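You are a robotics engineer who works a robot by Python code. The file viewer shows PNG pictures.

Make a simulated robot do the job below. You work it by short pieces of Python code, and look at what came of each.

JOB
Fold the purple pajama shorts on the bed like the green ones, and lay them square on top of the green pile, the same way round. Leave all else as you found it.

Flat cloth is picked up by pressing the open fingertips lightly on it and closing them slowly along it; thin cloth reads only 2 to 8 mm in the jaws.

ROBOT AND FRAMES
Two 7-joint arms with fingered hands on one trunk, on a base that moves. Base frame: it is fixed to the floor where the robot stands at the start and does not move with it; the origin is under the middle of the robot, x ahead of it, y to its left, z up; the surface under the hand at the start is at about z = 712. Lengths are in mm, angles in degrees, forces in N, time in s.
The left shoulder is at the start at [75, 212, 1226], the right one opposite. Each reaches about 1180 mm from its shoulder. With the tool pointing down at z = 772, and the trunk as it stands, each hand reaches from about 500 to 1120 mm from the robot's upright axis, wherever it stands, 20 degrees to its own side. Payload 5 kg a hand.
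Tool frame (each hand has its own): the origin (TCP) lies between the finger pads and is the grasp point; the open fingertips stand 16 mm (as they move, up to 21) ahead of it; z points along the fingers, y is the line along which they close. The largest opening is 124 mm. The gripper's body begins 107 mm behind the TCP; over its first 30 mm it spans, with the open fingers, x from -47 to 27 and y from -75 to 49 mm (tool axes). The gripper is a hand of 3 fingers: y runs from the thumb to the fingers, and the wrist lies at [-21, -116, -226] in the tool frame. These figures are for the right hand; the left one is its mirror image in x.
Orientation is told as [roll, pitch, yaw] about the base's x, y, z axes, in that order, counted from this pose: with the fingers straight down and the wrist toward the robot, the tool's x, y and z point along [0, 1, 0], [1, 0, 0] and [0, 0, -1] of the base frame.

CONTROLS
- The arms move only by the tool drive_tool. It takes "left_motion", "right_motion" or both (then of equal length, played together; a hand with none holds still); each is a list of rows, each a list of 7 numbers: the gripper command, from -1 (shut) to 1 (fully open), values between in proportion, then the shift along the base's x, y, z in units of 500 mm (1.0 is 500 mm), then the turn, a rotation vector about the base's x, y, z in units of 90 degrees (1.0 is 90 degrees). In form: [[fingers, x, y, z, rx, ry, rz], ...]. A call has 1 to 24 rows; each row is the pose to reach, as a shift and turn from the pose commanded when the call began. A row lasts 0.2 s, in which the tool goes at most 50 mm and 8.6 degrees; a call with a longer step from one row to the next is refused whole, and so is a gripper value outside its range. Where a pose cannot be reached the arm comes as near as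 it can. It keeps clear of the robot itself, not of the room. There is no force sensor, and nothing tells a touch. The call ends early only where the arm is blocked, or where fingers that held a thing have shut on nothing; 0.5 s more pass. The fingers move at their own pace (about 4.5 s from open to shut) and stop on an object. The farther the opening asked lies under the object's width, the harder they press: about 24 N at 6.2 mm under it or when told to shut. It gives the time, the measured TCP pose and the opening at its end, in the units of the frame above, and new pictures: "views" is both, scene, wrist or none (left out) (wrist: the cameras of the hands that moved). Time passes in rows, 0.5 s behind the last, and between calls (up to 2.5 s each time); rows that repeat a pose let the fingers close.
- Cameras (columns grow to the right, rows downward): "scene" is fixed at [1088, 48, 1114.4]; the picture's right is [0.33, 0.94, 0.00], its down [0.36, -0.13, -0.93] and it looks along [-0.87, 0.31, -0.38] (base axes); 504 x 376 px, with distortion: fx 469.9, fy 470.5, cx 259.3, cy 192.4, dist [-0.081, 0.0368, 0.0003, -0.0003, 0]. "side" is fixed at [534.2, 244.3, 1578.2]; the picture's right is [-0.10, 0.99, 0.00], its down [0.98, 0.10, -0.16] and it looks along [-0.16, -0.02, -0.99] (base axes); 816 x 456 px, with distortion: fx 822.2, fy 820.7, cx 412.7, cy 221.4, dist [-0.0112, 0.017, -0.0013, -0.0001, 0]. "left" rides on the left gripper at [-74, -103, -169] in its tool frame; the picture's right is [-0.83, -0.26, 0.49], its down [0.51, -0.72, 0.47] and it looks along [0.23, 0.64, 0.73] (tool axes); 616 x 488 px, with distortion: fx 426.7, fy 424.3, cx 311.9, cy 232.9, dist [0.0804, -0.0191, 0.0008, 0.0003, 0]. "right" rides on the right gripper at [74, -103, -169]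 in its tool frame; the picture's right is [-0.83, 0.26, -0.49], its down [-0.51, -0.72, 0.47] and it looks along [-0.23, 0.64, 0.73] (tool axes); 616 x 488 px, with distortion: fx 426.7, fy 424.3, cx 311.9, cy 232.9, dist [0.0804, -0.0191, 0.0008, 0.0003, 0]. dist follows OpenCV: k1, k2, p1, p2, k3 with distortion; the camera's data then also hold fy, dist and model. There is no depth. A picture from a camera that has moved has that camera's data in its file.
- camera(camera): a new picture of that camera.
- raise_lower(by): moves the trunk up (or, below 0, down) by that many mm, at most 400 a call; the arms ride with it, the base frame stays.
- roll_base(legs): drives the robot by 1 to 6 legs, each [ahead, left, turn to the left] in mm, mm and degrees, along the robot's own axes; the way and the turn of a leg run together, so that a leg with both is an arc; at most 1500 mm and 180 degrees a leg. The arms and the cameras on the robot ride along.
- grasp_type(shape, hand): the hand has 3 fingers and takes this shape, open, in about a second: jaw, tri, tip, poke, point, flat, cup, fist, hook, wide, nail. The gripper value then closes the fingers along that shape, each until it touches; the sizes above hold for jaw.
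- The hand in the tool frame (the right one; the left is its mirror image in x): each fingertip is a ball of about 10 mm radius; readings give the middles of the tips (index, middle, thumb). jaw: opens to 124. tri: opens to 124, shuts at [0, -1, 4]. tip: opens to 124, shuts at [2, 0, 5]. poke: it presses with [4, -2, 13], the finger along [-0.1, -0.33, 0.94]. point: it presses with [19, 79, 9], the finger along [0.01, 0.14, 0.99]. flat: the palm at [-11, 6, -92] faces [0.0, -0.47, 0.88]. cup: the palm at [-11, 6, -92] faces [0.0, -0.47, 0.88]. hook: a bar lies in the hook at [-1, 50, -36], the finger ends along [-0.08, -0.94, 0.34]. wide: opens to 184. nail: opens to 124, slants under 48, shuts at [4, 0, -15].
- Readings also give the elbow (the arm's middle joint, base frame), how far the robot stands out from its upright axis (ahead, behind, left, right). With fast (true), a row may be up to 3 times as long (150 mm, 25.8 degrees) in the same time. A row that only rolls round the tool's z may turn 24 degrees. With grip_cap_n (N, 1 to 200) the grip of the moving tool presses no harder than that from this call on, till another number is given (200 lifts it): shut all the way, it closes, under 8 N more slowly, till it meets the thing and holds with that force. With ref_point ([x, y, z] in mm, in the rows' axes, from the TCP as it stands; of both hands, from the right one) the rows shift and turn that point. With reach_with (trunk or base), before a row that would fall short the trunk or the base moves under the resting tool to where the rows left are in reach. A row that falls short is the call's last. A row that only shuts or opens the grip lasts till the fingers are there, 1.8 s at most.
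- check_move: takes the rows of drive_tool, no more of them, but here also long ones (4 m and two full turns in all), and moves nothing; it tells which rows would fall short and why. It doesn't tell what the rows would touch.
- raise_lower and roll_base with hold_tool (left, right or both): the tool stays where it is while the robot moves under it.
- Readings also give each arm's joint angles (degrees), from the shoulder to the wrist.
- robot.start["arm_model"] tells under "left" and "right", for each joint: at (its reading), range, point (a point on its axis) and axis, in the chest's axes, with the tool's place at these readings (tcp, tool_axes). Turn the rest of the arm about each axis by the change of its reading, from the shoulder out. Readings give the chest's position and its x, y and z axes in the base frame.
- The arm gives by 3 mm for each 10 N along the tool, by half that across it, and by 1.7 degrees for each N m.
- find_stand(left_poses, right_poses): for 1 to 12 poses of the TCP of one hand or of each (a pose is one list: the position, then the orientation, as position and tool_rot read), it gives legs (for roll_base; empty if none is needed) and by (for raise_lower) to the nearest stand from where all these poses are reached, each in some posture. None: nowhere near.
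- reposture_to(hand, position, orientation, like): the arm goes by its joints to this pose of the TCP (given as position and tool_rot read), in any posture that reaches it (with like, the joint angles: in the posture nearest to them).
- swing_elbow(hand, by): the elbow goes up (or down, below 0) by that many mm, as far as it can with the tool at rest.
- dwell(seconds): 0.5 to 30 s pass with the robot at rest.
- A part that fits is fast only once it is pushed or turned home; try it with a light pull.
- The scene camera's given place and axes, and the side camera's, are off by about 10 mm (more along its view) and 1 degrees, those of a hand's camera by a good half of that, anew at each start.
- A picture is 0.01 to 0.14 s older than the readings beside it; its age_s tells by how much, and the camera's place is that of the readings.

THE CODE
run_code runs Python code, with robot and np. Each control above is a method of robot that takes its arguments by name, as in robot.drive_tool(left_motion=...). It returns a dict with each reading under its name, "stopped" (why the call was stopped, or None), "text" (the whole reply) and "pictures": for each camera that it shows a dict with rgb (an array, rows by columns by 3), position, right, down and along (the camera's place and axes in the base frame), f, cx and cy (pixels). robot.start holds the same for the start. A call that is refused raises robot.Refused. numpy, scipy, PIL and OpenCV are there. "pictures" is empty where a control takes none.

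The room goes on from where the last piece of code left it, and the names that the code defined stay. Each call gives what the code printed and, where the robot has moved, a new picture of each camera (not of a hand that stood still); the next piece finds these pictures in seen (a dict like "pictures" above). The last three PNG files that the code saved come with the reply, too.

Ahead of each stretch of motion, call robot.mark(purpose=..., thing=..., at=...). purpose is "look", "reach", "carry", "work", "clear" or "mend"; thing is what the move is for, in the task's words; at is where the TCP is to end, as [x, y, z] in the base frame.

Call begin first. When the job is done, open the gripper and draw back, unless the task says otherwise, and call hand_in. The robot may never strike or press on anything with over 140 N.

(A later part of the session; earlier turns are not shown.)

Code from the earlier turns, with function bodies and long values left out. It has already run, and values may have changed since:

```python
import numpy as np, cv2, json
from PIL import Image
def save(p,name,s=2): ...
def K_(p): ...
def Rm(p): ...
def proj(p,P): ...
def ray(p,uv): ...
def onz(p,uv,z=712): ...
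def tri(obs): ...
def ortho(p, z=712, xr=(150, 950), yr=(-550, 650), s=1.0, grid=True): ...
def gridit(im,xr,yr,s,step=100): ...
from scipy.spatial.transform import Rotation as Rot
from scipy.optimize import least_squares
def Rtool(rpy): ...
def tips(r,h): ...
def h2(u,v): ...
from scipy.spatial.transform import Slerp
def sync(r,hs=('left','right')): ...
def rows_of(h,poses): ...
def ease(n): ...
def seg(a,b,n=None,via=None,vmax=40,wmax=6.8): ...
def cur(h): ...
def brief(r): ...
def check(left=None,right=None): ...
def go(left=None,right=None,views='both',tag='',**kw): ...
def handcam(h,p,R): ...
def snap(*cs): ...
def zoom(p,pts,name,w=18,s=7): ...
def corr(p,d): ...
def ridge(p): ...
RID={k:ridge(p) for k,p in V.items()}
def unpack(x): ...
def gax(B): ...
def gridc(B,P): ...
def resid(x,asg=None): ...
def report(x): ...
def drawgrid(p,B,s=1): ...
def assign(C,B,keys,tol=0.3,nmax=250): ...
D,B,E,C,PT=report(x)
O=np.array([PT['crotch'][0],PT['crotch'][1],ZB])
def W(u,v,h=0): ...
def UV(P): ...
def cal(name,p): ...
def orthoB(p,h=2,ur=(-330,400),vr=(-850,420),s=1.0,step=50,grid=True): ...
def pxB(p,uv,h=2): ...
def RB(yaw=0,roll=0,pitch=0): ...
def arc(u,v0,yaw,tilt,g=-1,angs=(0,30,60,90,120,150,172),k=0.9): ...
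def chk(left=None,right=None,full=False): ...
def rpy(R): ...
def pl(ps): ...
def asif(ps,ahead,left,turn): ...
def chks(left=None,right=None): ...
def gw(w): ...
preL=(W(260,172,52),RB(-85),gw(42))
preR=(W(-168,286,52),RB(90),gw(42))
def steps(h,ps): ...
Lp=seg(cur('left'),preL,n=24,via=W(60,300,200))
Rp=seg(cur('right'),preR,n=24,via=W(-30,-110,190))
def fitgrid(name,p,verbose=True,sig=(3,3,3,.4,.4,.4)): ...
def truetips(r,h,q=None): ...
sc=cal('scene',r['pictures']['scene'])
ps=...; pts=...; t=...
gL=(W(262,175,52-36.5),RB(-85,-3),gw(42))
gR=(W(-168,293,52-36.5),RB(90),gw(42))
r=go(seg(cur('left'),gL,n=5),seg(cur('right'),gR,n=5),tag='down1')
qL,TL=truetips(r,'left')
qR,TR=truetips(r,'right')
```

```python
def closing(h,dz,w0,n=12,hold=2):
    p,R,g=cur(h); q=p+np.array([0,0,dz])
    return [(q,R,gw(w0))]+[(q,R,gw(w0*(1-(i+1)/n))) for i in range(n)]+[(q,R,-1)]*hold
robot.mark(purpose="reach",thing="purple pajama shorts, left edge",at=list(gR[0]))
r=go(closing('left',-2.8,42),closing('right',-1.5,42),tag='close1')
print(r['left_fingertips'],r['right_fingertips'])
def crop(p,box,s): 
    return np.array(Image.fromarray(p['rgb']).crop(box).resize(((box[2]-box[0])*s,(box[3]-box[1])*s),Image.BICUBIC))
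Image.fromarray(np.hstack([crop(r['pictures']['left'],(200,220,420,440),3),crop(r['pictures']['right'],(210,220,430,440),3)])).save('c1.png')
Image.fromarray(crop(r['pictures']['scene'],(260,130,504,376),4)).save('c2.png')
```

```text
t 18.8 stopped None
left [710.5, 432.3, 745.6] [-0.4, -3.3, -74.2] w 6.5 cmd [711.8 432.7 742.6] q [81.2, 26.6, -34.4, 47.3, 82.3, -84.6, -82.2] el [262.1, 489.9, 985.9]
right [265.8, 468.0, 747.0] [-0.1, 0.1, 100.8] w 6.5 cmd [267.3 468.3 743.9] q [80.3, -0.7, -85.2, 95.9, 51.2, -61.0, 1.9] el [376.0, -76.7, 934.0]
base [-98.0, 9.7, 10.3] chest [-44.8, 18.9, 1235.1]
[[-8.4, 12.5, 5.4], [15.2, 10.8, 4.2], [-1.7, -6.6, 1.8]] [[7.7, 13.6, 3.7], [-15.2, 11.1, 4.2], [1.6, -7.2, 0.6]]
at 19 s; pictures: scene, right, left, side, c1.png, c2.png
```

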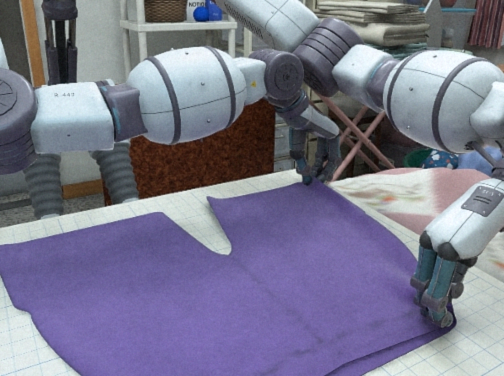

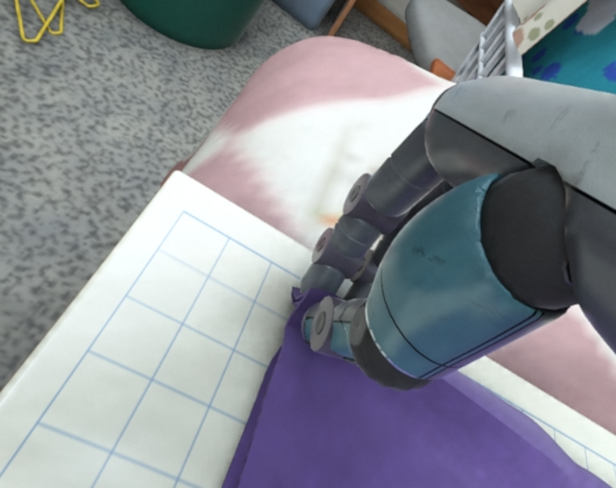

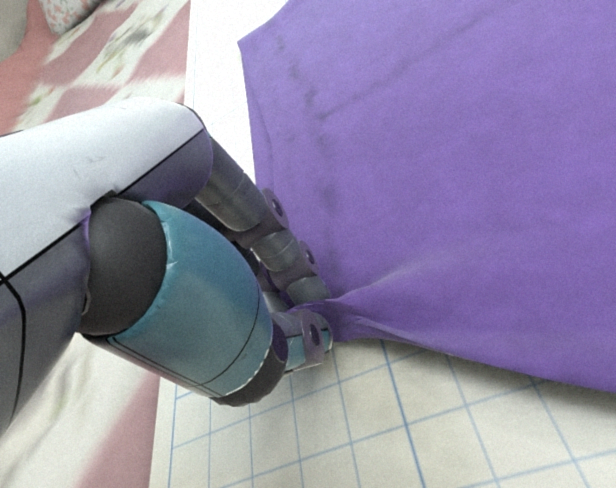

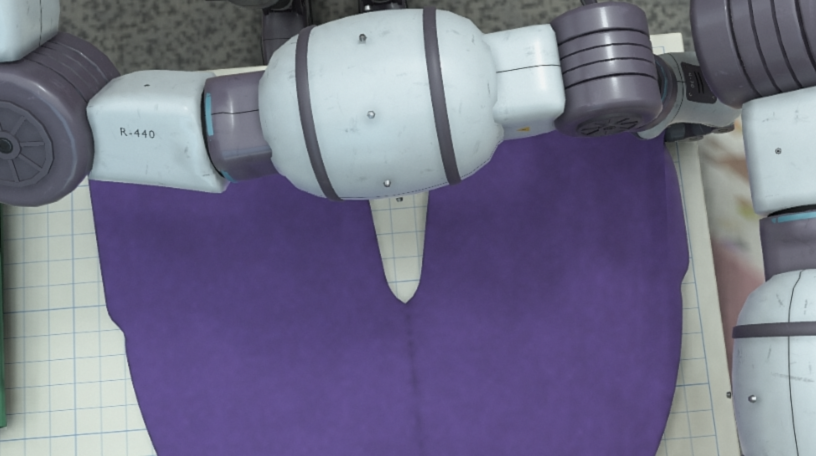

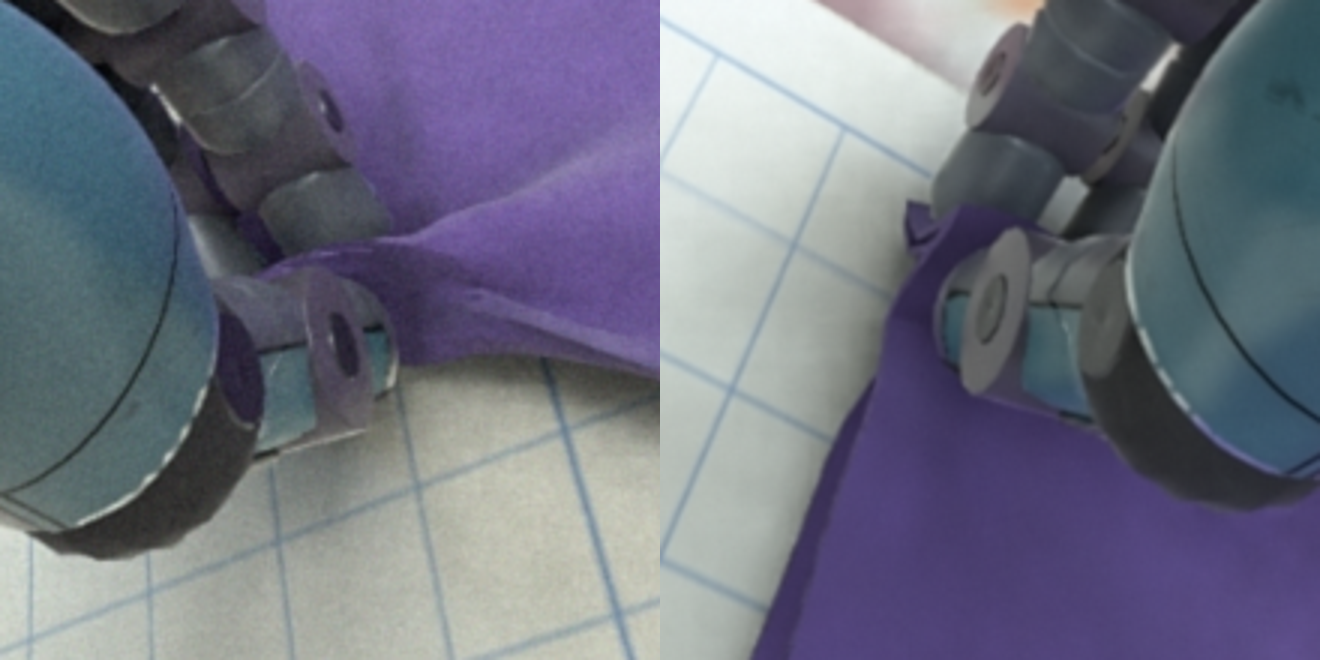

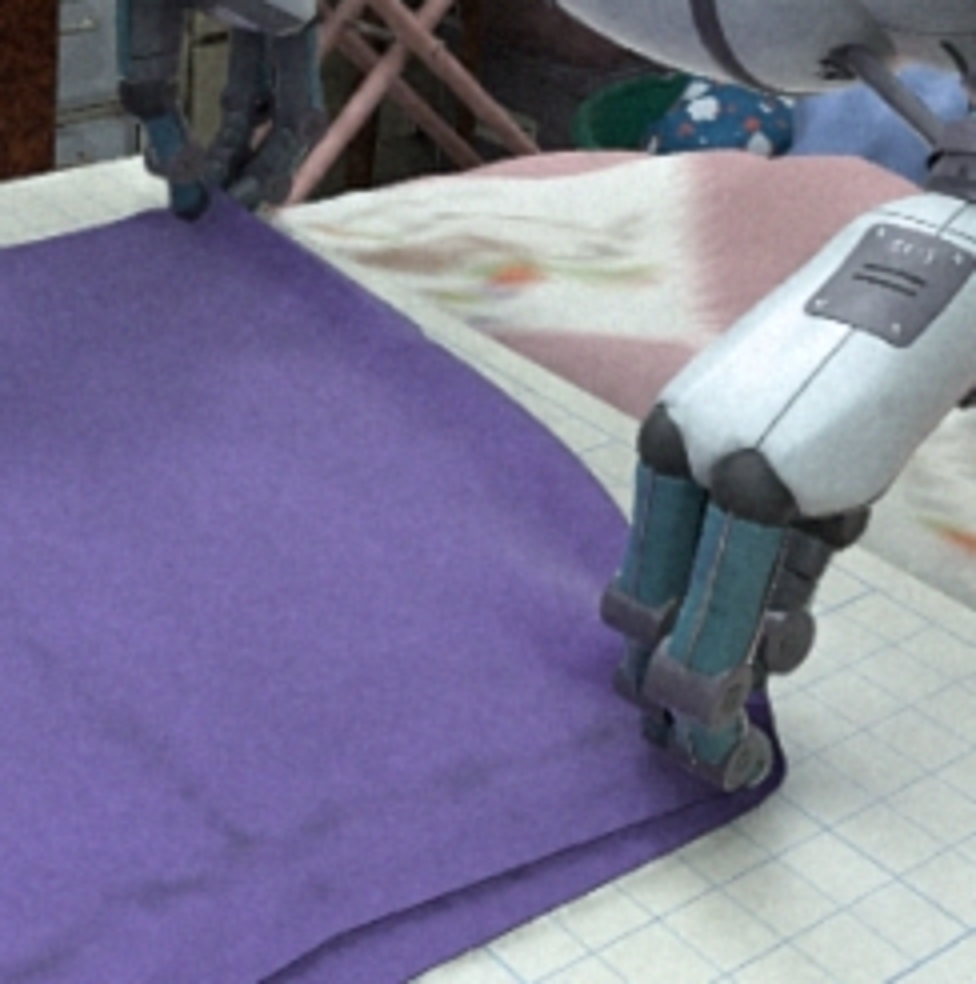

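```python
pics=snap('side','scene'); sd=cal('side',pics['side']); sc=cal('scene',pics['scene'])
qL,TL=truetips(r,'left'); qR,TR=truetips(r,'right')
print('side',pxB(sd,[(404.5,303),(421,450),(123,333),(157,455),(90,185)],3))
print('left',pxB(qL,[(321,118),(238,42)],4),pxB(qL,[(238,42)],10))
print('scene',pxB(sc,[(163,211.5),(1,245),(208,197),(321,344)],3))
offL=UV(TL).mean(0)-UV(tips(r,'left')).mean(0); offR=UV(TR).mean(0)-UV(tips(r,'right')).mean(0); print(offL,offR)
print(UV([cur('left')[0],cur('right')[0]]))
def foldpose(h,a):
    t=a/180
    if h=='left': u0,u1,v0,v1,h0,h1,H,yaw,t0,t1=262,259,175,-141,15,36,152,-85,-3,20
    else: u0,u1,v0,v1,h0,h1,H,yaw,t0,t1=-168,-170,293,-246,16,30,262,90,0,35
    c=(1-np.cos(np.radians(a)))/2; base=h0+(h1-h0)*c
    hh=base+(H-(h0+h1)/2)*np.sin(np.radians(a))
    s=np.clip((a-70)/100,0,1); s=s*s*(3-2*s)
    return (W(u0+(u1-u0)*c,v0+(v1-v0)*c,hh),RB(yaw,t0+(t1-t0)*s),-1)
A=[3,7,12,18,25,32,39,46,53,60,67,74,81,88,95,102,109,116,122,127,130]
Lp=[foldpose('left',a) for a in A]; Rp=[foldpose('right',a) for a in A]
print(steps('left',Lp),steps('right',Rp))
AA=list(range(10,181,10))
print(chks([foldpose('left',a) for a in AA],[foldpose('right',a) for a in AA]))
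```

```text
left n 400 d [ 1.91 -0.54 -1.52  0.45 -0.09 -0.12] med 0.17
left told [[253.4, 161.4, 11.1], [276.8, 165.2, 12.0], [258.4, 181.2, 13.5]] 
   true [[251.5, 163.8, 10.6], [274.9, 167.6, 11.6], [256.5, 183.5, 13.2]]
right n 400 d [-1.9   4.7  -3.17  0.18  0.3  -0.01] med 0.15
right told [[-177.2, 306.6, 13.4], [-154.3, 304.1, 12.9], [-171.1, 285.8, 16.5]] 
   true [[-177.7, 299.9, 11.6], [-154.8, 297.4, 11.1], [-171.6, 279.1, 14.9]]
side [[  -3.2   10.5    3. ]
 [ 141.4   15.3    3. ]
 [   4.3 -273.3    3. ]
 [ 125.9 -242.9    3. ]
 [-150.4 -303.6    3. ]]
left [[ 222.5   18.6    4. ]
 [ 287.1 -182.2    4. ]] [[ 283.1 -166.2   10. ]]
scene [[-187.9  -26.4    3. ]
 [-193.  -293.     3. ]
 [-207.6   71.6    3. ]
 [ 225.7   15.     3. ]]
[-1.8770788   2.37072587 -0.39345283] [-0.48650178 -6.71781453 -1.71214911]
[[ 262.   175.    12.7]
 [-168.   293.    14. ]]
(np.float64(19.4), np.float64(2.4)) (np.float64(33.0), np.float64(3.6))
right hand would fall short: row 3 (row 3: the arm would meet the other arm; short by 39.0 mm and 0.0
at 19 s; pictures: scene, side
```

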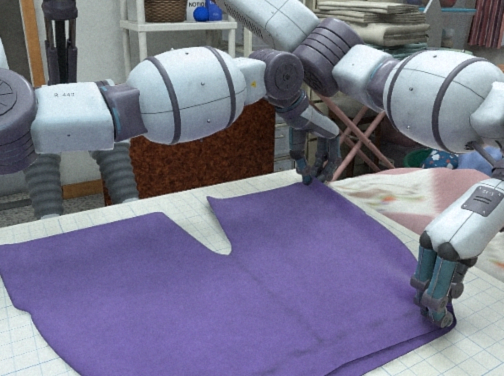

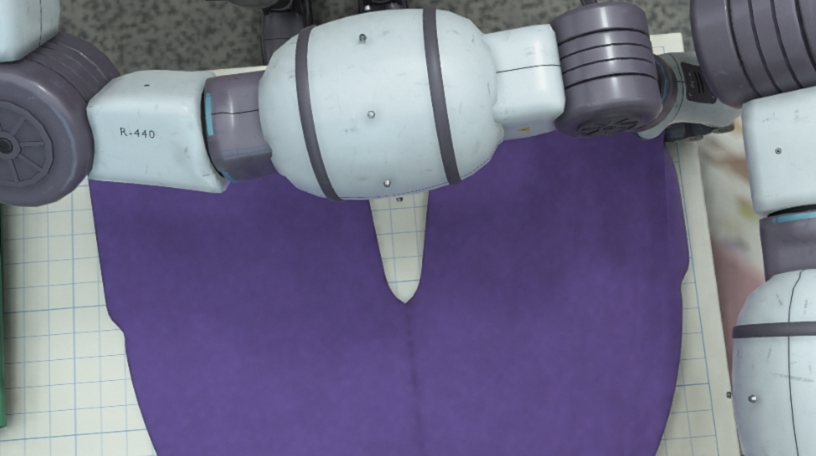

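```python
def foldpose(h,a):
    if h=='left': u0,u1,v0,v1,h0,h1,H,yaw,t0,t1=262,262,175,-134,15,36,150,-85,-3,20
    else: u0,u1,v0,v1,h0,h1,H,yaw,t0,t1=-168,-168,293,-247,16,30,255,90,0,35
    ar=np.radians(a); c=(1-np.cos(ar))/2
    if a<90: c+= (0.075 if h=='right' else 0.04)*np.sin(2*ar)*np.cos(ar/2)*(1-(a/90)**2)
    hh=h0+(h1-h0)*c+(H-(h0+h1)/2)*np.sin(ar)
    if h=='left': s=np.clip((a-70)/100,0,1); s=s*s*(3-2*s)
    else: s=np.interp(a,[0,8,40,100,170,180],[0,0,.4,.55,1,1])
    return (W(u0+(u1-u0)*c,v0+(v1-v0)*c,hh),RB(yaw,t0+(t1-t0)*s),-1)
A=[3,7,12,18,25,32,39,46,53,60,67,74,81,88,95,102,109,116,122,127,130]
Lp=[foldpose('left',a) for a in A]; Rp=[foldpose('right',a) for a in A]
print(steps('left',Lp),steps('right',Rp)); print(UV([p[0] for p in Rp]).round().tolist())
AA=[3,7,12,18,25,32,39,46,53,60,67,74,81,88,95,102,116,130,145,160,170,180]
t=chks([foldpose('left',a) for a in AA],[foldpose('right',a) for a in AA]); print(t)
if 'every row' in t:
    robot.mark(purpose="work",thing="fold the purple pajama shorts lengthwise",at=list(foldpose('right',180)[0]))
    r=go(Lp,Rp,tag='fold1a')
```

```text
(np.float64(18.9), np.float64(2.4)) (np.float64(32.9), np.float64(3.1))
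[[-168.0, 288.0, 28.0], [-168.0, 281.0, 45.0], [-168.0, 271.0, 65.0], [-168.0, 257.0, 89.0], [-168.0, 240.0, 115.0], [-168.0, 221.0, 141.0], [-168.0, 202.0, 164.0], [-168.0, 183.0, 186.0], [-168.0, 163.0, 205.0], [-168.0, 141.0, 221.0], [-168.0, 118.0, 234.0], [-168.0, 92.0, 244.0], [-168.0, 63.0, 251.0], [-168.0, 32.0, 255.0], [-168.0, -1.0, 255.0], [-168.0, -33.0, 251.0], [-168.0, -65.0, 245.0], [-168.0, -95.0, 235.0], [-168.0, -120.0, 223.0], [-168.0, -139.0, 212.0], [-168.0, -151.0, 205.0]]
every row is in reach
t 23.5 stopped None
left [758.8, 183.5, 858.3] [1.2, 11.8, -74.0] w 5.8 cmd [759.2 183.3 857.5] q [90.4, 13.3, -47.9, 60.9, 67.4, -86.4, -50.9] el [342.0, 390.2, 1026.0]
right [349.6, 32.7, 936.1] [0.3, -26.1, 100.6] w 6.0 cmd [350.2  32.5 935.1] q [65.7, 64.8, -52.1, 134.8, 107.0, -43.0, -44.6] el [240.8, -571.3, 1057.0]
base [-97.9, 9.7, 10.4] chest [-44.0, 19.7, 1235.1]
at 24 s; pictures: scene, right, left, side
```

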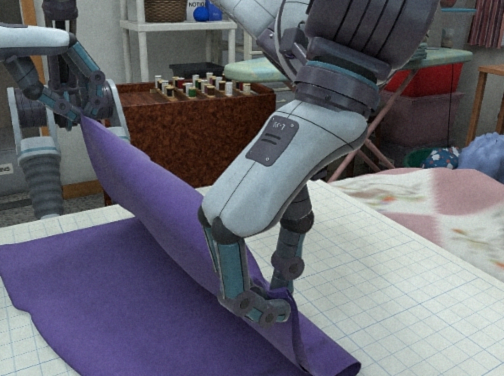

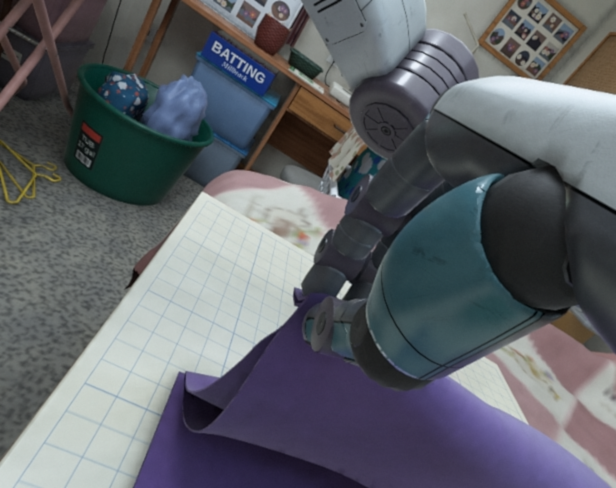

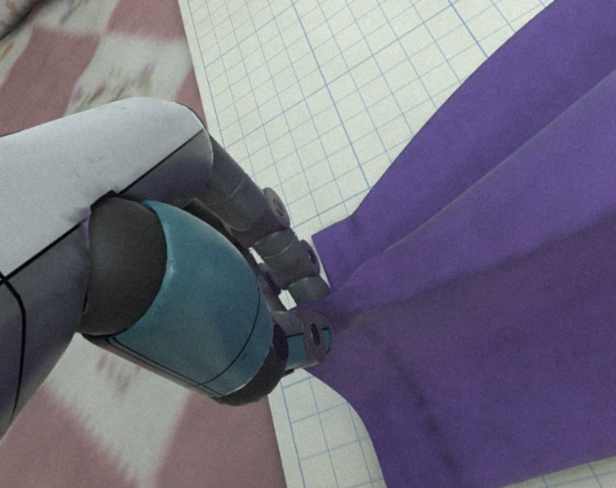

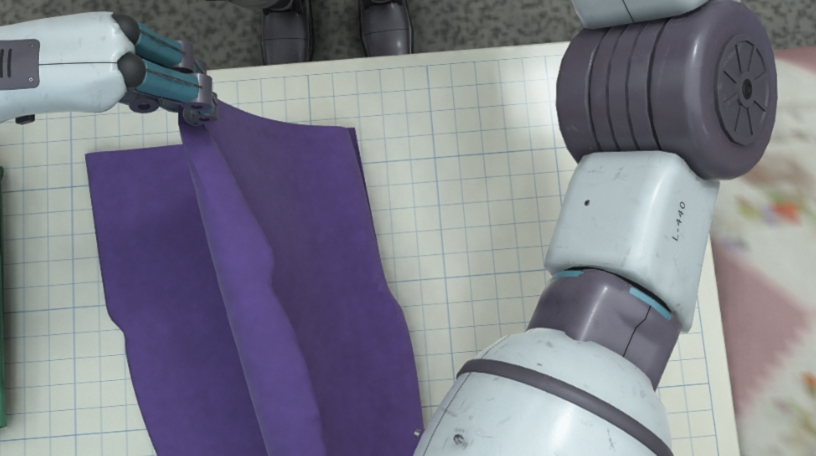

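```python
A=[134,139,145,151,157,163,168,173,177,180]
Lp=[foldpose('left',a) for a in A]; Rp=[foldpose('right',a) for a in A]
robot.mark(purpose="work",thing="fold the purple pajama shorts lengthwise",at=list(Rp[-1][0]))
r=go(Lp,Rp,tag='fold1b'); pics=snap('side','scene')
qL,TL=truetips(r,'left'); qR,TR=truetips(r,'right')
sd=cal('side',pics['side']); sc=cal('scene',pics['scene'])
Image.fromarray(np.hstack([orthoB(sd,h=5,ur=(-260,330),vr=(-380,100),s=1.4),orthoB(qL,h=5,ur=(-260,330),vr=(-380,100),s=1.4)])).save('o1.png')
save(pics['scene'],'s1.png')
```

```text
t 26.7 stopped None
left [768.4, 128.6, 765.9] [2.0, 19.6, -73.9] w 5.5 cmd [769.5 129.1 765.9] q [89.6, 5.0, -54.1, 50.0, 59.8, -81.1, -51.3] el [357.8, 319.9, 1013.9]
right [367.2, -61.8, 760.5] [-0.1, -35.0, 100.7] w 6.0 cmd [368.2 -62.2 759.9] q [40.8, 66.8, -46.3, 115.7, 134.8, -45.1, -95.6] el [156.9, -596.0, 1024.0]
base [-97.9, 9.7, 10.3] chest [-44.0, 19.5, 1235.0]
left n 400 d [-0.24  4.   -2.49  0.24 -0.36  0.1 ] med 0.12
left told [[252.9, -145.3, 27.5], [277.1, -140.2, 31.0], [258.6, -127.6, 36.5]] 
   true [[253.2, -139.7, 28.5], [277.5, -134.6, 31.8], [258.9, -122.1, 37.5]]
right n 400 d [ 3.1  -3.29  0.09  0.29  0.78 -0.19] med 0.14
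right told [[-176.6, -233.1, 35.4], [-153.7, -234.9, 33.5], [-168.2, -251.8, 25.9]] 
   true [[-177.6, -232.4, 37.2], [-154.7, -234.1, 35.2], [-169.2, -251.2, 27.9]]
at 27 s; pictures: scene, right, left, side, o1.png, s1.png
```

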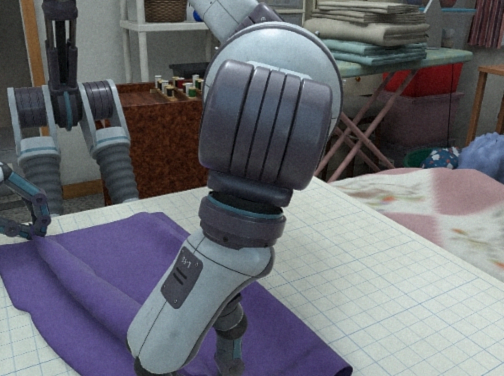

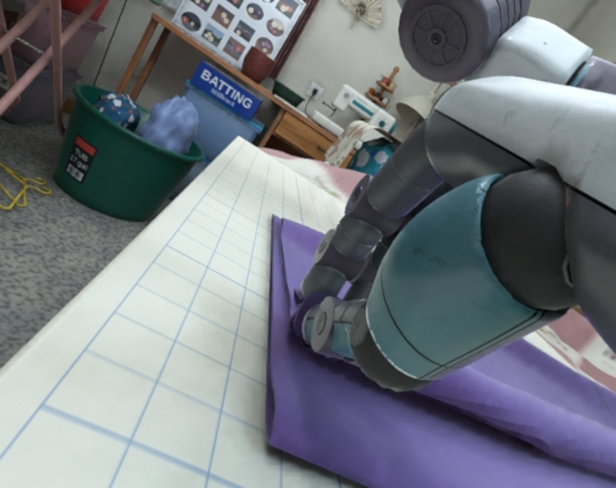

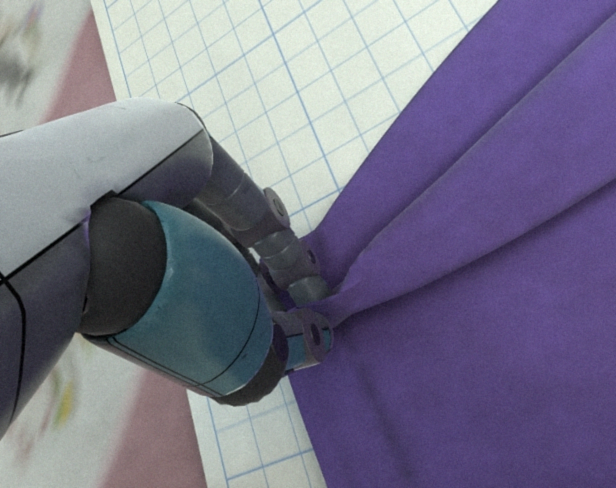

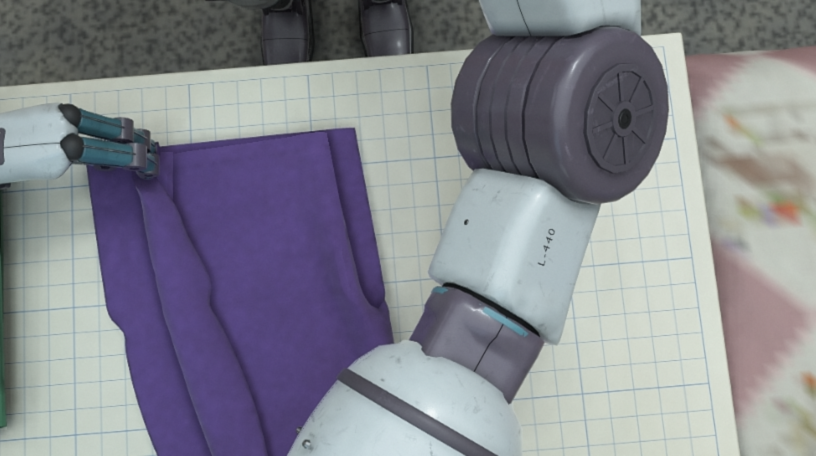

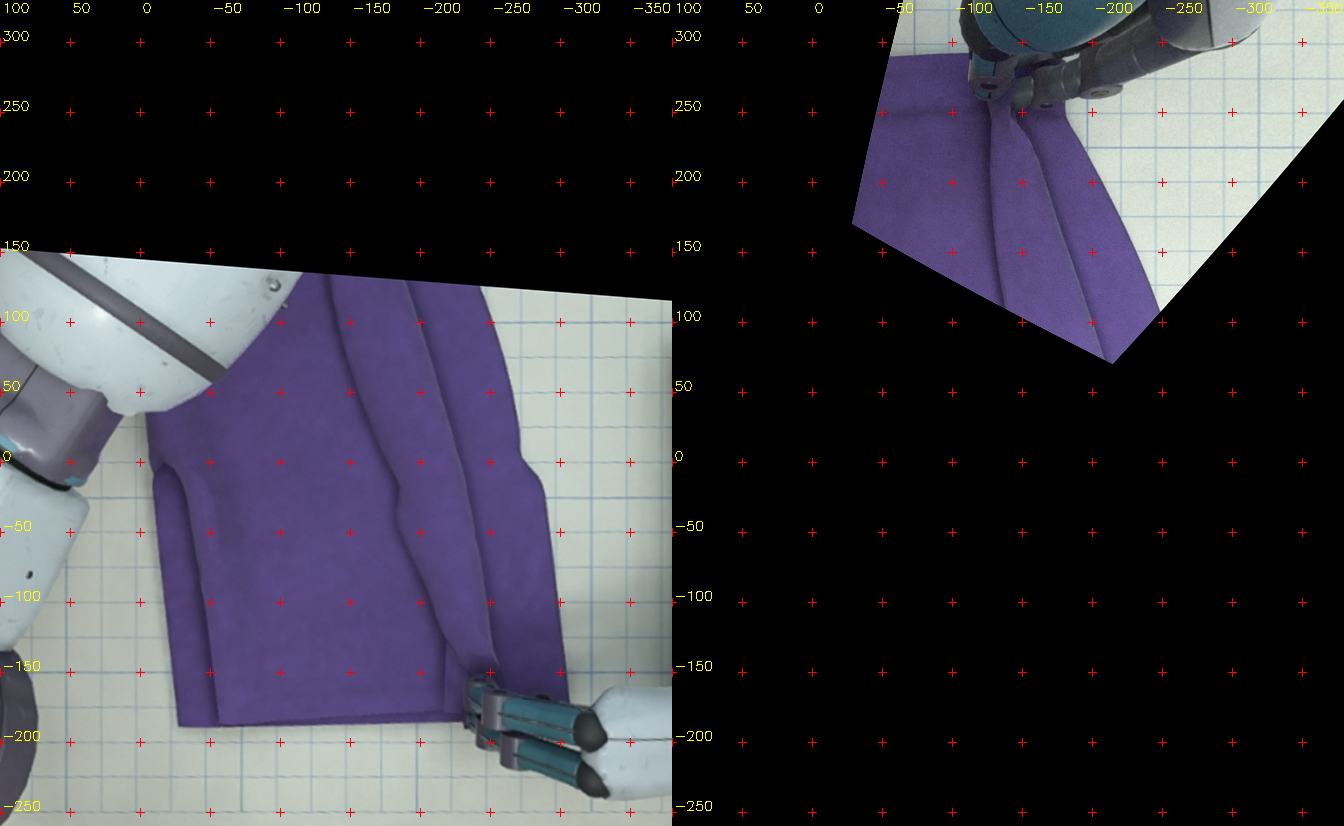

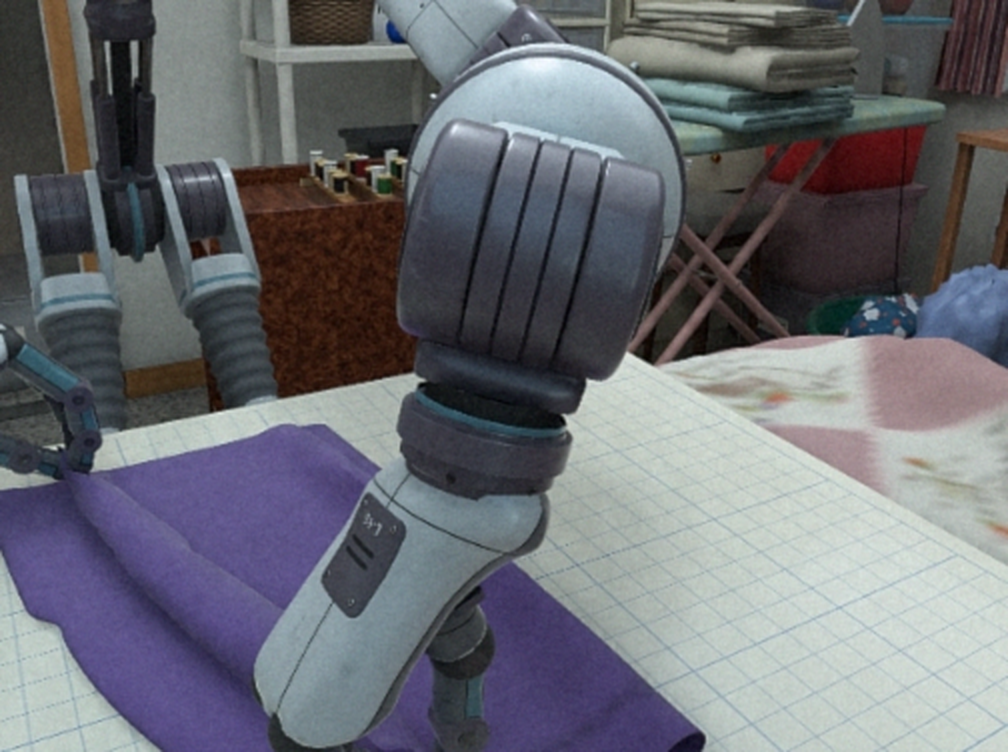

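```python
def enh(rgb,box,s,lo=None,hi=None,ch=2):
    a=rgb[box[1]:box[3],box[0]:box[2]].astype(np.float32)
    m=(a[...,2]-a[...,1])>20
    g=a.mean(2); lo_,hi_=np.percentile(g[m],[0.5,99.5]) if m.sum()>50 else (40,160)
    g=np.clip((g-(lo or lo_-5))/((hi or hi_+12)-(lo or lo_-5)),0,1)*255
    return cv2.resize(g.astype(np.uint8),None,fx=s,fy=s,interpolation=cv2.INTER_CUBIC)
def avg(cam,n=6):
    ps=[robot.camera(camera=cam)['pictures'][cam] for i in range(n)]
    q=dict(ps[-1]); q['rgb']=np.mean([p['rgb'].astype(np.float32) for p in ps],0).round().astype(np.uint8); return q
sA=avg('side'); rA=avg('right'); cA=avg('scene')
Image.fromarray(enh(sA['rgb'],(70,100,420,456),3)).save('e1.png')
Image.fromarray(enh(rA['rgb'],(240,190,616,488),3)).save('e2.png')
Image.fromarray(enh(cA['rgb'],(0,190,370,376),3)).save('e3.png')
```

```text
at 27 s; pictures: e1.png, e2.png, e3.png
```

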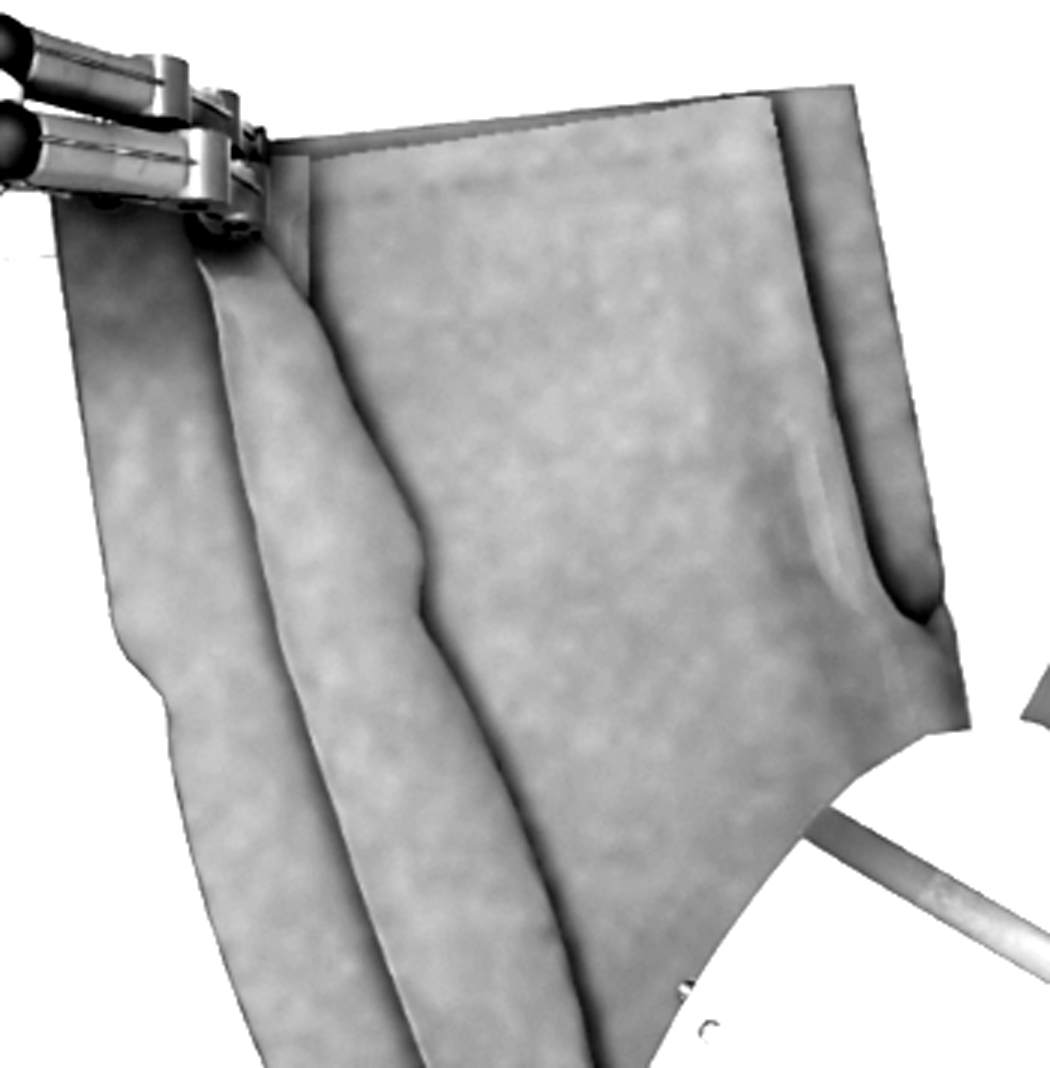

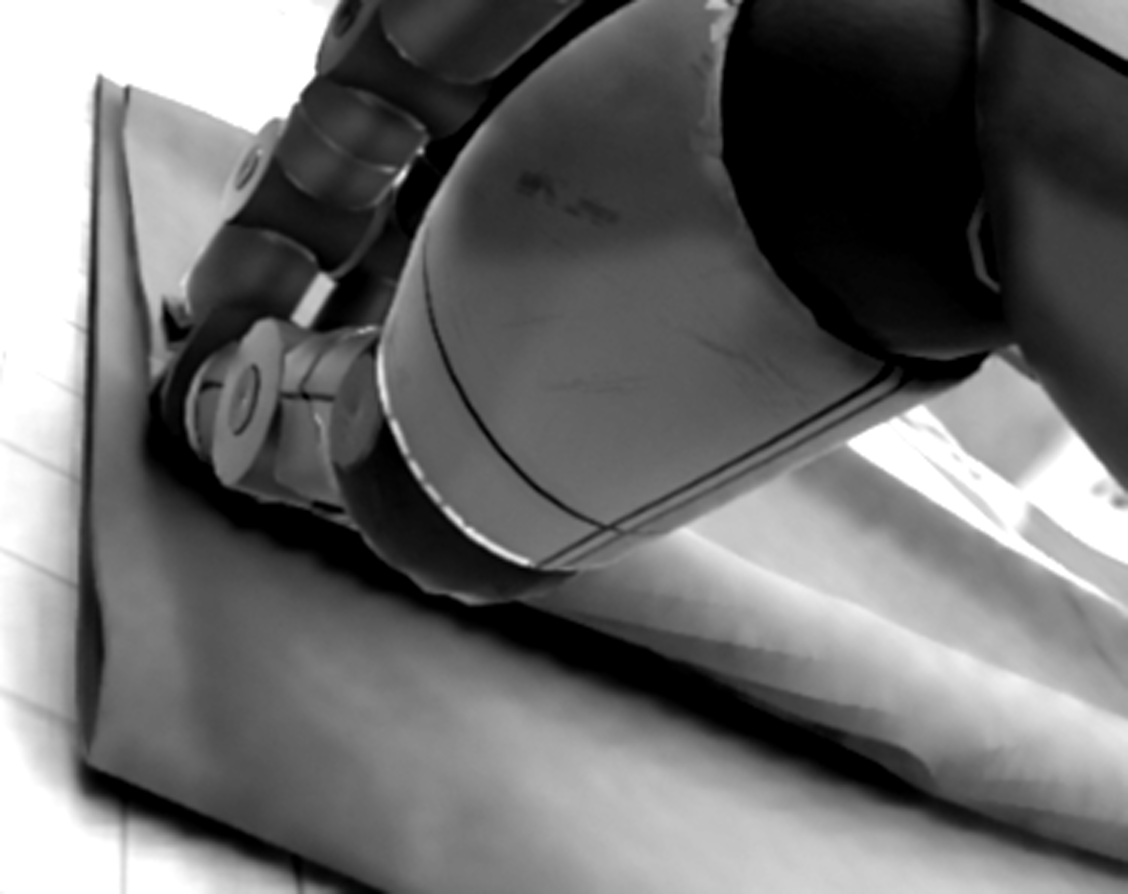

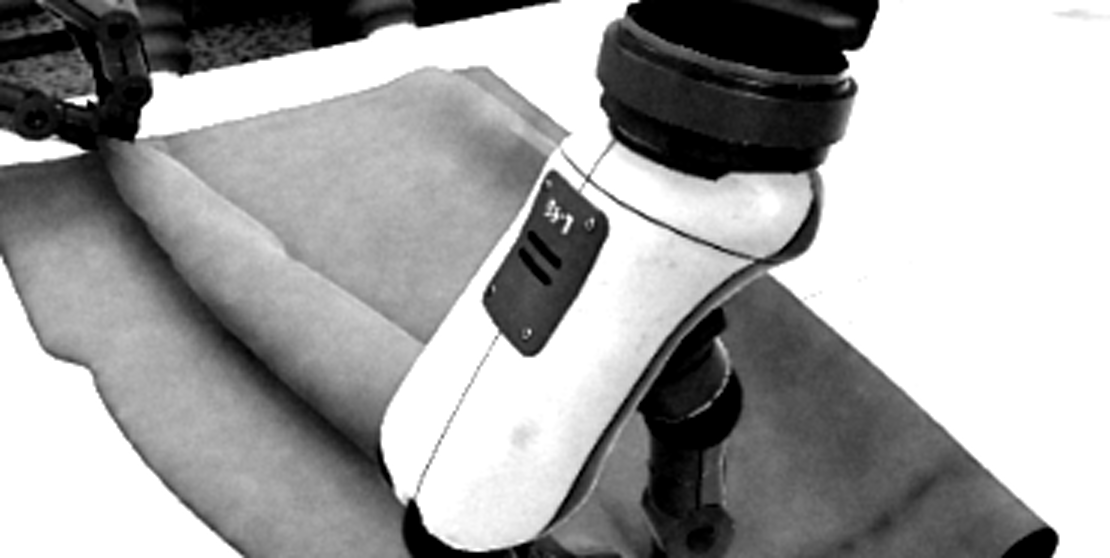

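```python
print('waist fold apex',[pxB(sc,[(352.3,370)],h).tolist() for h in (6,9,12)])
print('fold edge',pxB(sc,[(258,283),(300,322),(330,350)],12))
print('side',pxB(sd,[(378,308),(384,300),(393,342),(327,132),(355,128)],8))
Image.fromarray(crop(cA,(270,300,390,376),7)).save('c1.png')
```

```text
waist fold apex [[[277.5, 17.6, 6.0]], [[279.7, 15.4, 9.0]], [[281.9, 13.1, 12.0]]]
fold edge [[ 96.2   5.9  12. ]
 [190.3   9.4  12. ]
 [246.2  11.2  12. ]]
side [[   0.   -16.1    8. ]
 [  -7.5   -9.6    8. ]
 [  34.8   -3.8    8. ]
 [-185.2  -55.3    8. ]
 [-187.1  -26.2    8. ]]
at 27 s; pictures: c1.png
```

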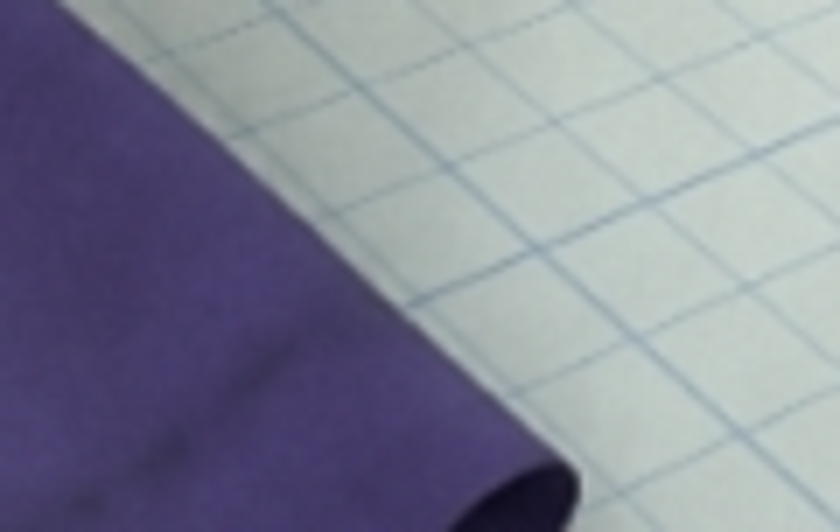

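```python
topL=foldpose('left',108); topR=foldpose('right',108); topR=(topR[0]+W(0,4,-3)-O,topR[1],-1)
Lp=seg(cur('left'),topL,n=10,via=W(262,-90,100)); Rp=seg(cur('right'),topR,n=10,via=W(-168,-165,150))
print(UV([topL[0],topR[0]]),steps('left',Lp),steps('right',Rp)); t=chks(Lp,Rp); print(t)
if 'every row' in t:
    robot.mark(purpose="mend",thing="lengthwise fold of the purple pajama shorts",at=list(topR[0]))
    r=go(Lp,Rp,tag='relay_up')
```

```text
[[ 262.          -27.24312563  147.15121472]
 [-168.          -56.43458848  242.80823074]] (np.float64(19.1), np.float64(1.9)) (np.float64(35.5), np.float64(1.7))
every row is in reach
t 29.6 stopped None
left [748.4, 234.3, 877.4] [0.4, 4.5, -74.4] w 5.5 cmd [749.6 234.  877.1] q [88.2, 18.5, -42.7, 63.6, 73.8, -86.7, -55.2] el [318.9, 431.8, 1018.9]
right [331.9, 124.9, 973.4] [0.3, -21.3, 100.7] w 5.8 cmd [332.6 125.  972.7] q [78.8, 50.6, -59.6, 136.6, 87.5, -49.3, -17.4] el [334.3, -483.0, 1032.0]
base [-97.9, 9.7, 10.3] chest [-44.0, 19.2, 1235.7]
at 30 s; pictures: scene, right, left, side
```

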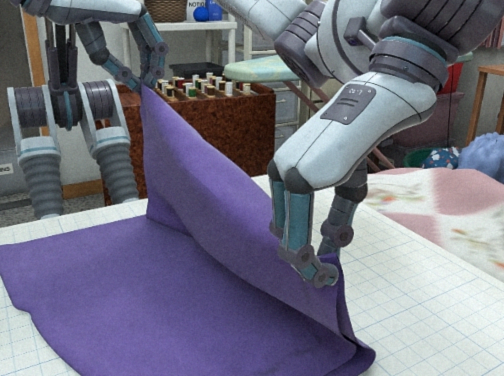

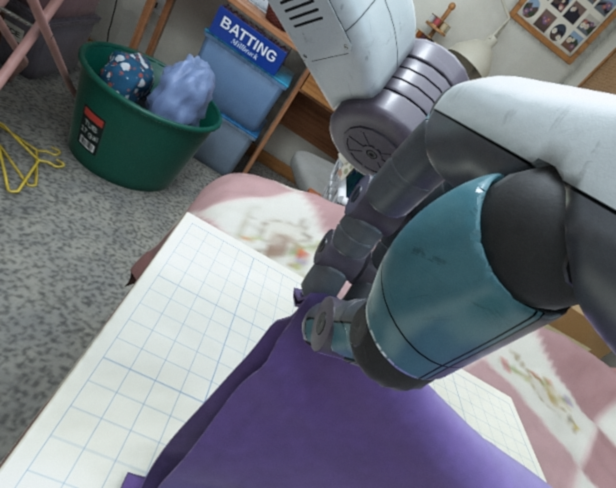

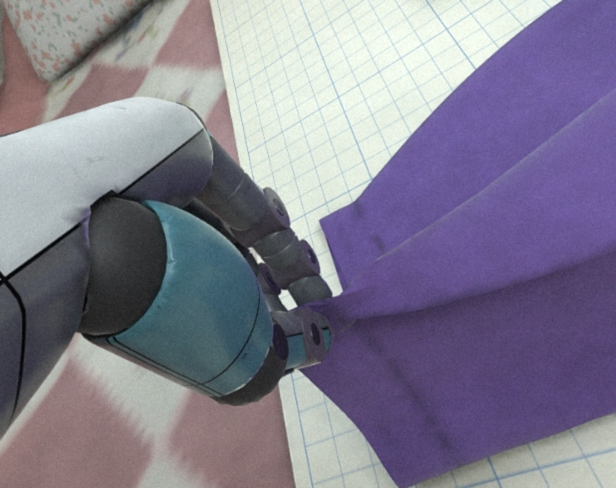

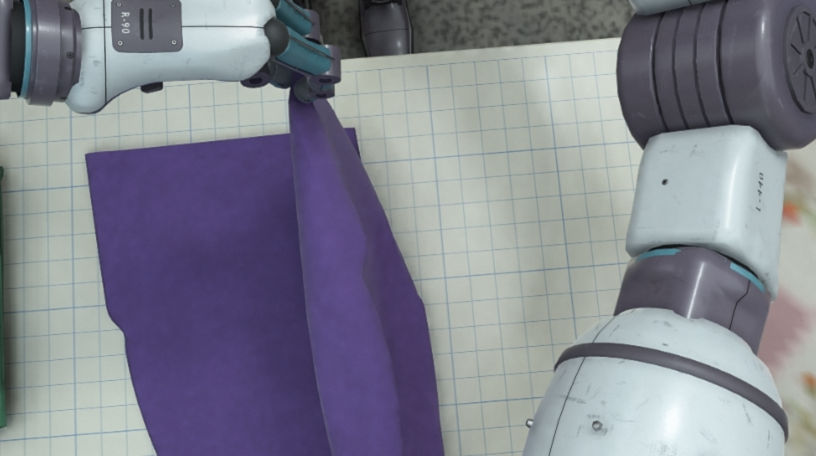

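```python
eL=foldpose('left',180); eR=foldpose('right',180); eR=(W(-169,-244,30),eR[1],-1); eL=(W(262,-136,35),eL[1],-1)
RR=cur('right')[1]; RL=cur('left')[1]
R1=[(W(-168,-47,252),RR,-1),(W(-168,-38,256),RR,-1),(W(-168,-42,247),RR,-1)]
L1=[(W(262,-24,149),RL,-1),(W(262,-21,150),RL,-1),(W(262,-23,146),RL,-1)]
Rp=R1+seg(R1[-1],eR,n=15,via=W(-168,-140,150)); Lp=L1+seg(L1[-1],eL,n=15,via=W(262,-82,97))
print(steps('left',Lp),steps('right',Rp),[round(np.linalg.norm(a[0]-b[0])) for a,b in zip(Lp,Rp)]); t=chks(Lp,Rp); print(t)
if 'every row' in t:
    robot.mark(purpose="work",thing="fold the purple pajama shorts lengthwise",at=list(eR[0]))
    r=go(Lp,Rp,tag='relay_down')
    sA=avg('side'); sd=cal('side',sA)
    Image.fromarray(enh(sA['rgb'],(70,100,420,456),3)).save('e1.png')
```

```text
(np.float64(13.2), np.float64(1.3)) (np.float64(24.7), np.float64(1.2)) [443, 443, 442, 441, 441, 440, 439, 438, 438, 437, 438, 438, 439, 440, 441, 442, 443, 444]
every row is in reach
t 35.3 stopped None
left [768.9, 126.8, 765.0] [1.8, 19.6, -73.7] w 5.5 cmd [769.9 127.1 764.9] q [89.6, 4.6, -53.7, 49.6, 59.5, -81.2, -51.3] el [358.0, 317.9, 1014.2]
right [366.3, -59.7, 760.2] [-0.1, -35.0, 100.7] w 5.8 cmd [366.6 -59.5 759.9] q [40.9, 66.7, -46.5, 115.9, 134.7, -44.8, -95.4] el [157.0, -594.8, 1023.1]
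base [-97.9, 9.7, 10.4] chest [-43.8, 19.5, 1235.0]
at 36 s; pictures: scene, right, left, side, e1.png
```

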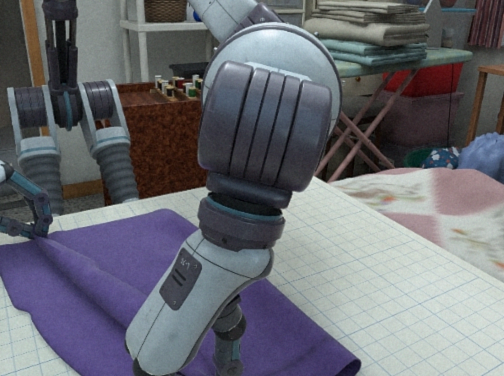

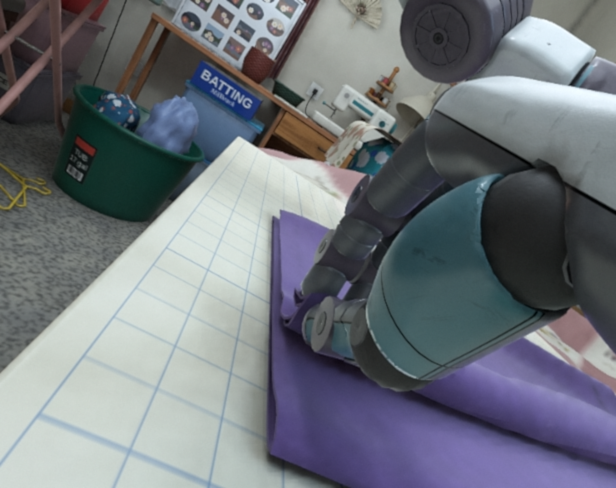

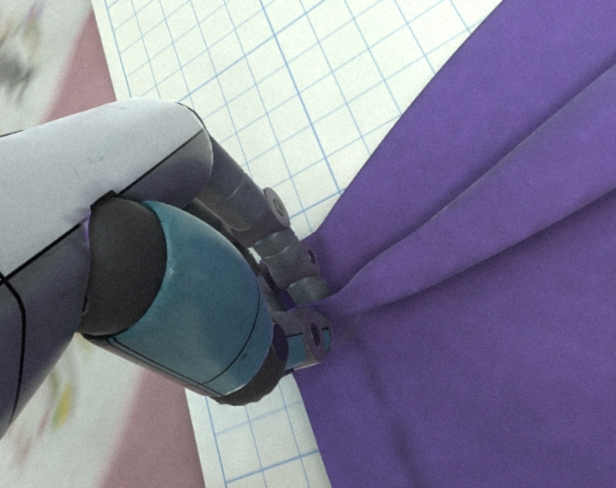

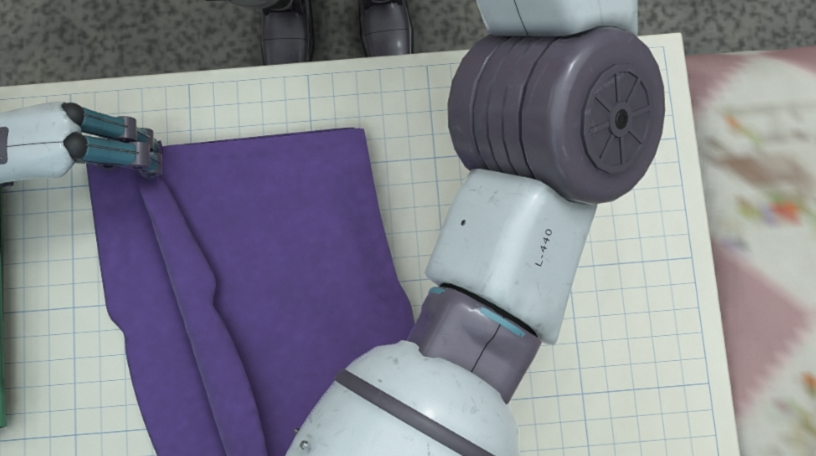

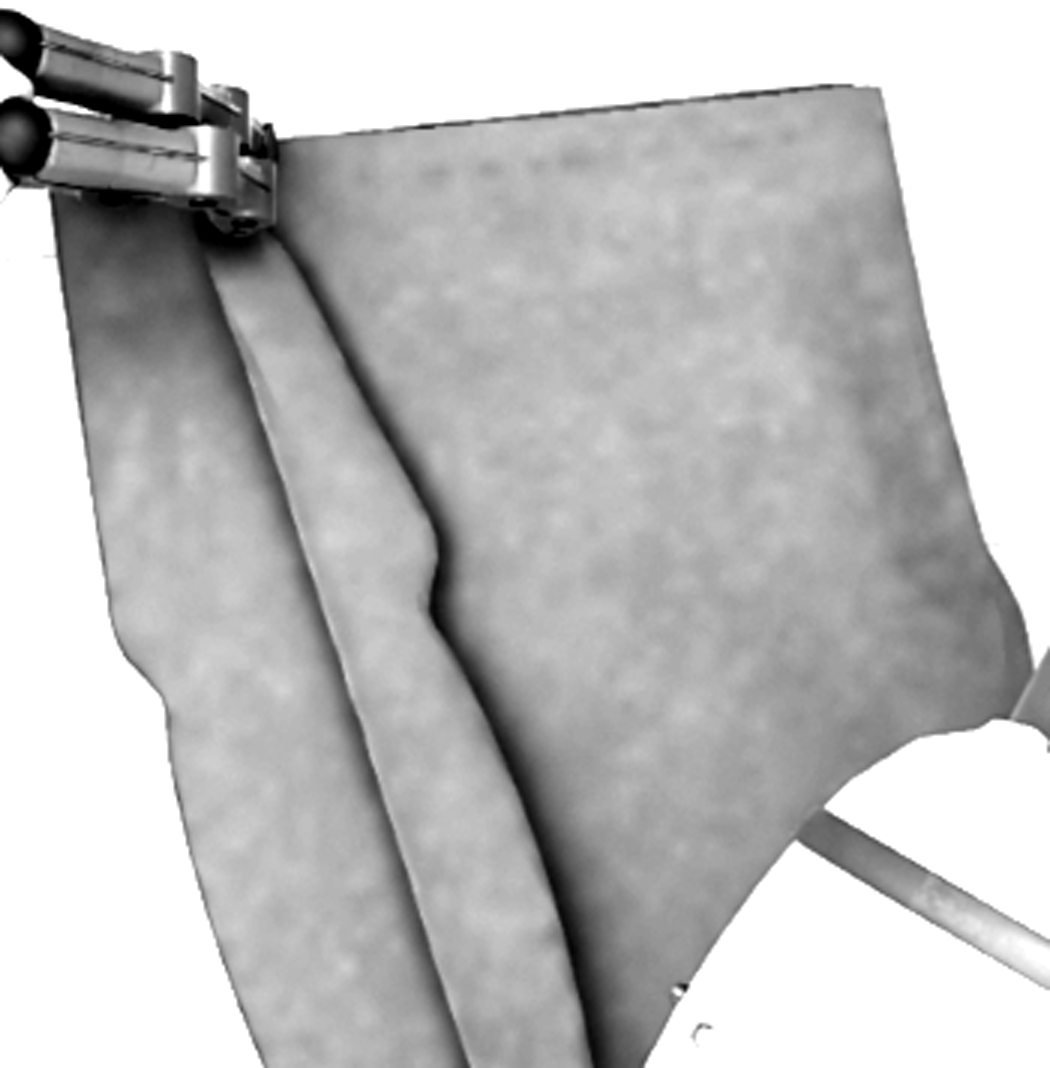

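```python
def chain(a,*legs):
    out=[]
    for b,n in legs:
        pa,Ra,ga=a; pb,Rb,gb=b; sl=Slerp([0,1],Rot.from_matrix([Ra,Rb]))
        for i in range(1,n+1):
            t=i/n; out.append((np.array(pa)*(1-t)+np.array(pb)*t,sl(t).as_matrix(),ga+(gb-ga)*t))
        a=b
    return out
Rp=chain(cur('right'),((W(-169,-251,28),RB(90,32),-1),3),((W(-169,-255,29),RB(90,22),gw(22)),5),((W(-169,-275,29),RB(90,12),gw(32)),3),((W(-169,-325,34),RB(90,10),gw(34)),6))
Lp=chain(cur('left'),((W(262,-147,33),RB(-85,17),-1),3),((W(262,-151,33),RB(-85,10),gw(22)),5),((W(262,-168,32),RB(-85,4),gw(32)),3),((W(262,-210,37),RB(-85,3),gw(34)),6))
t=chks(Lp,Rp); print(t)
if 'every row' in t:
    robot.mark(purpose="clear",thing="purple pajama shorts, folded edge",at=list(Rp[-1][0]))
    r=go(Lp,Rp,tag='release1')
    sA=avg('side'); sd=cal('side',sA)
    Image.fromarray(enh(sA['rgb'],(70,100,420,456),3)).save('e1.png')
```

```text
every row is in reach
t 39.5 stopped None
left [783.2, 55.4, 767.5] [0.3, 3.1, -74.4] w 34.2 cmd [783.7  54.4 766.9] q [87.0, 2.0, -47.3, 47.2, 67.6, -73.6, -56.8] el [352.9, 297.2, 998.0]
right [381.2, -139.5, 764.8] [0.2, -10.2, 100.7] w 32.8 cmd [ 381.8 -139.1  763.9] q [53.8, 75.7, -55.0, 122.8, 107.8, -46.4, -68.0] el [173.2, -620.2, 1102.0]
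base [-97.9, 9.7, 10.4] chest [-44.0, 19.7, 1235.5]
at 39 s; pictures: scene, right, left, side, e1.png
```

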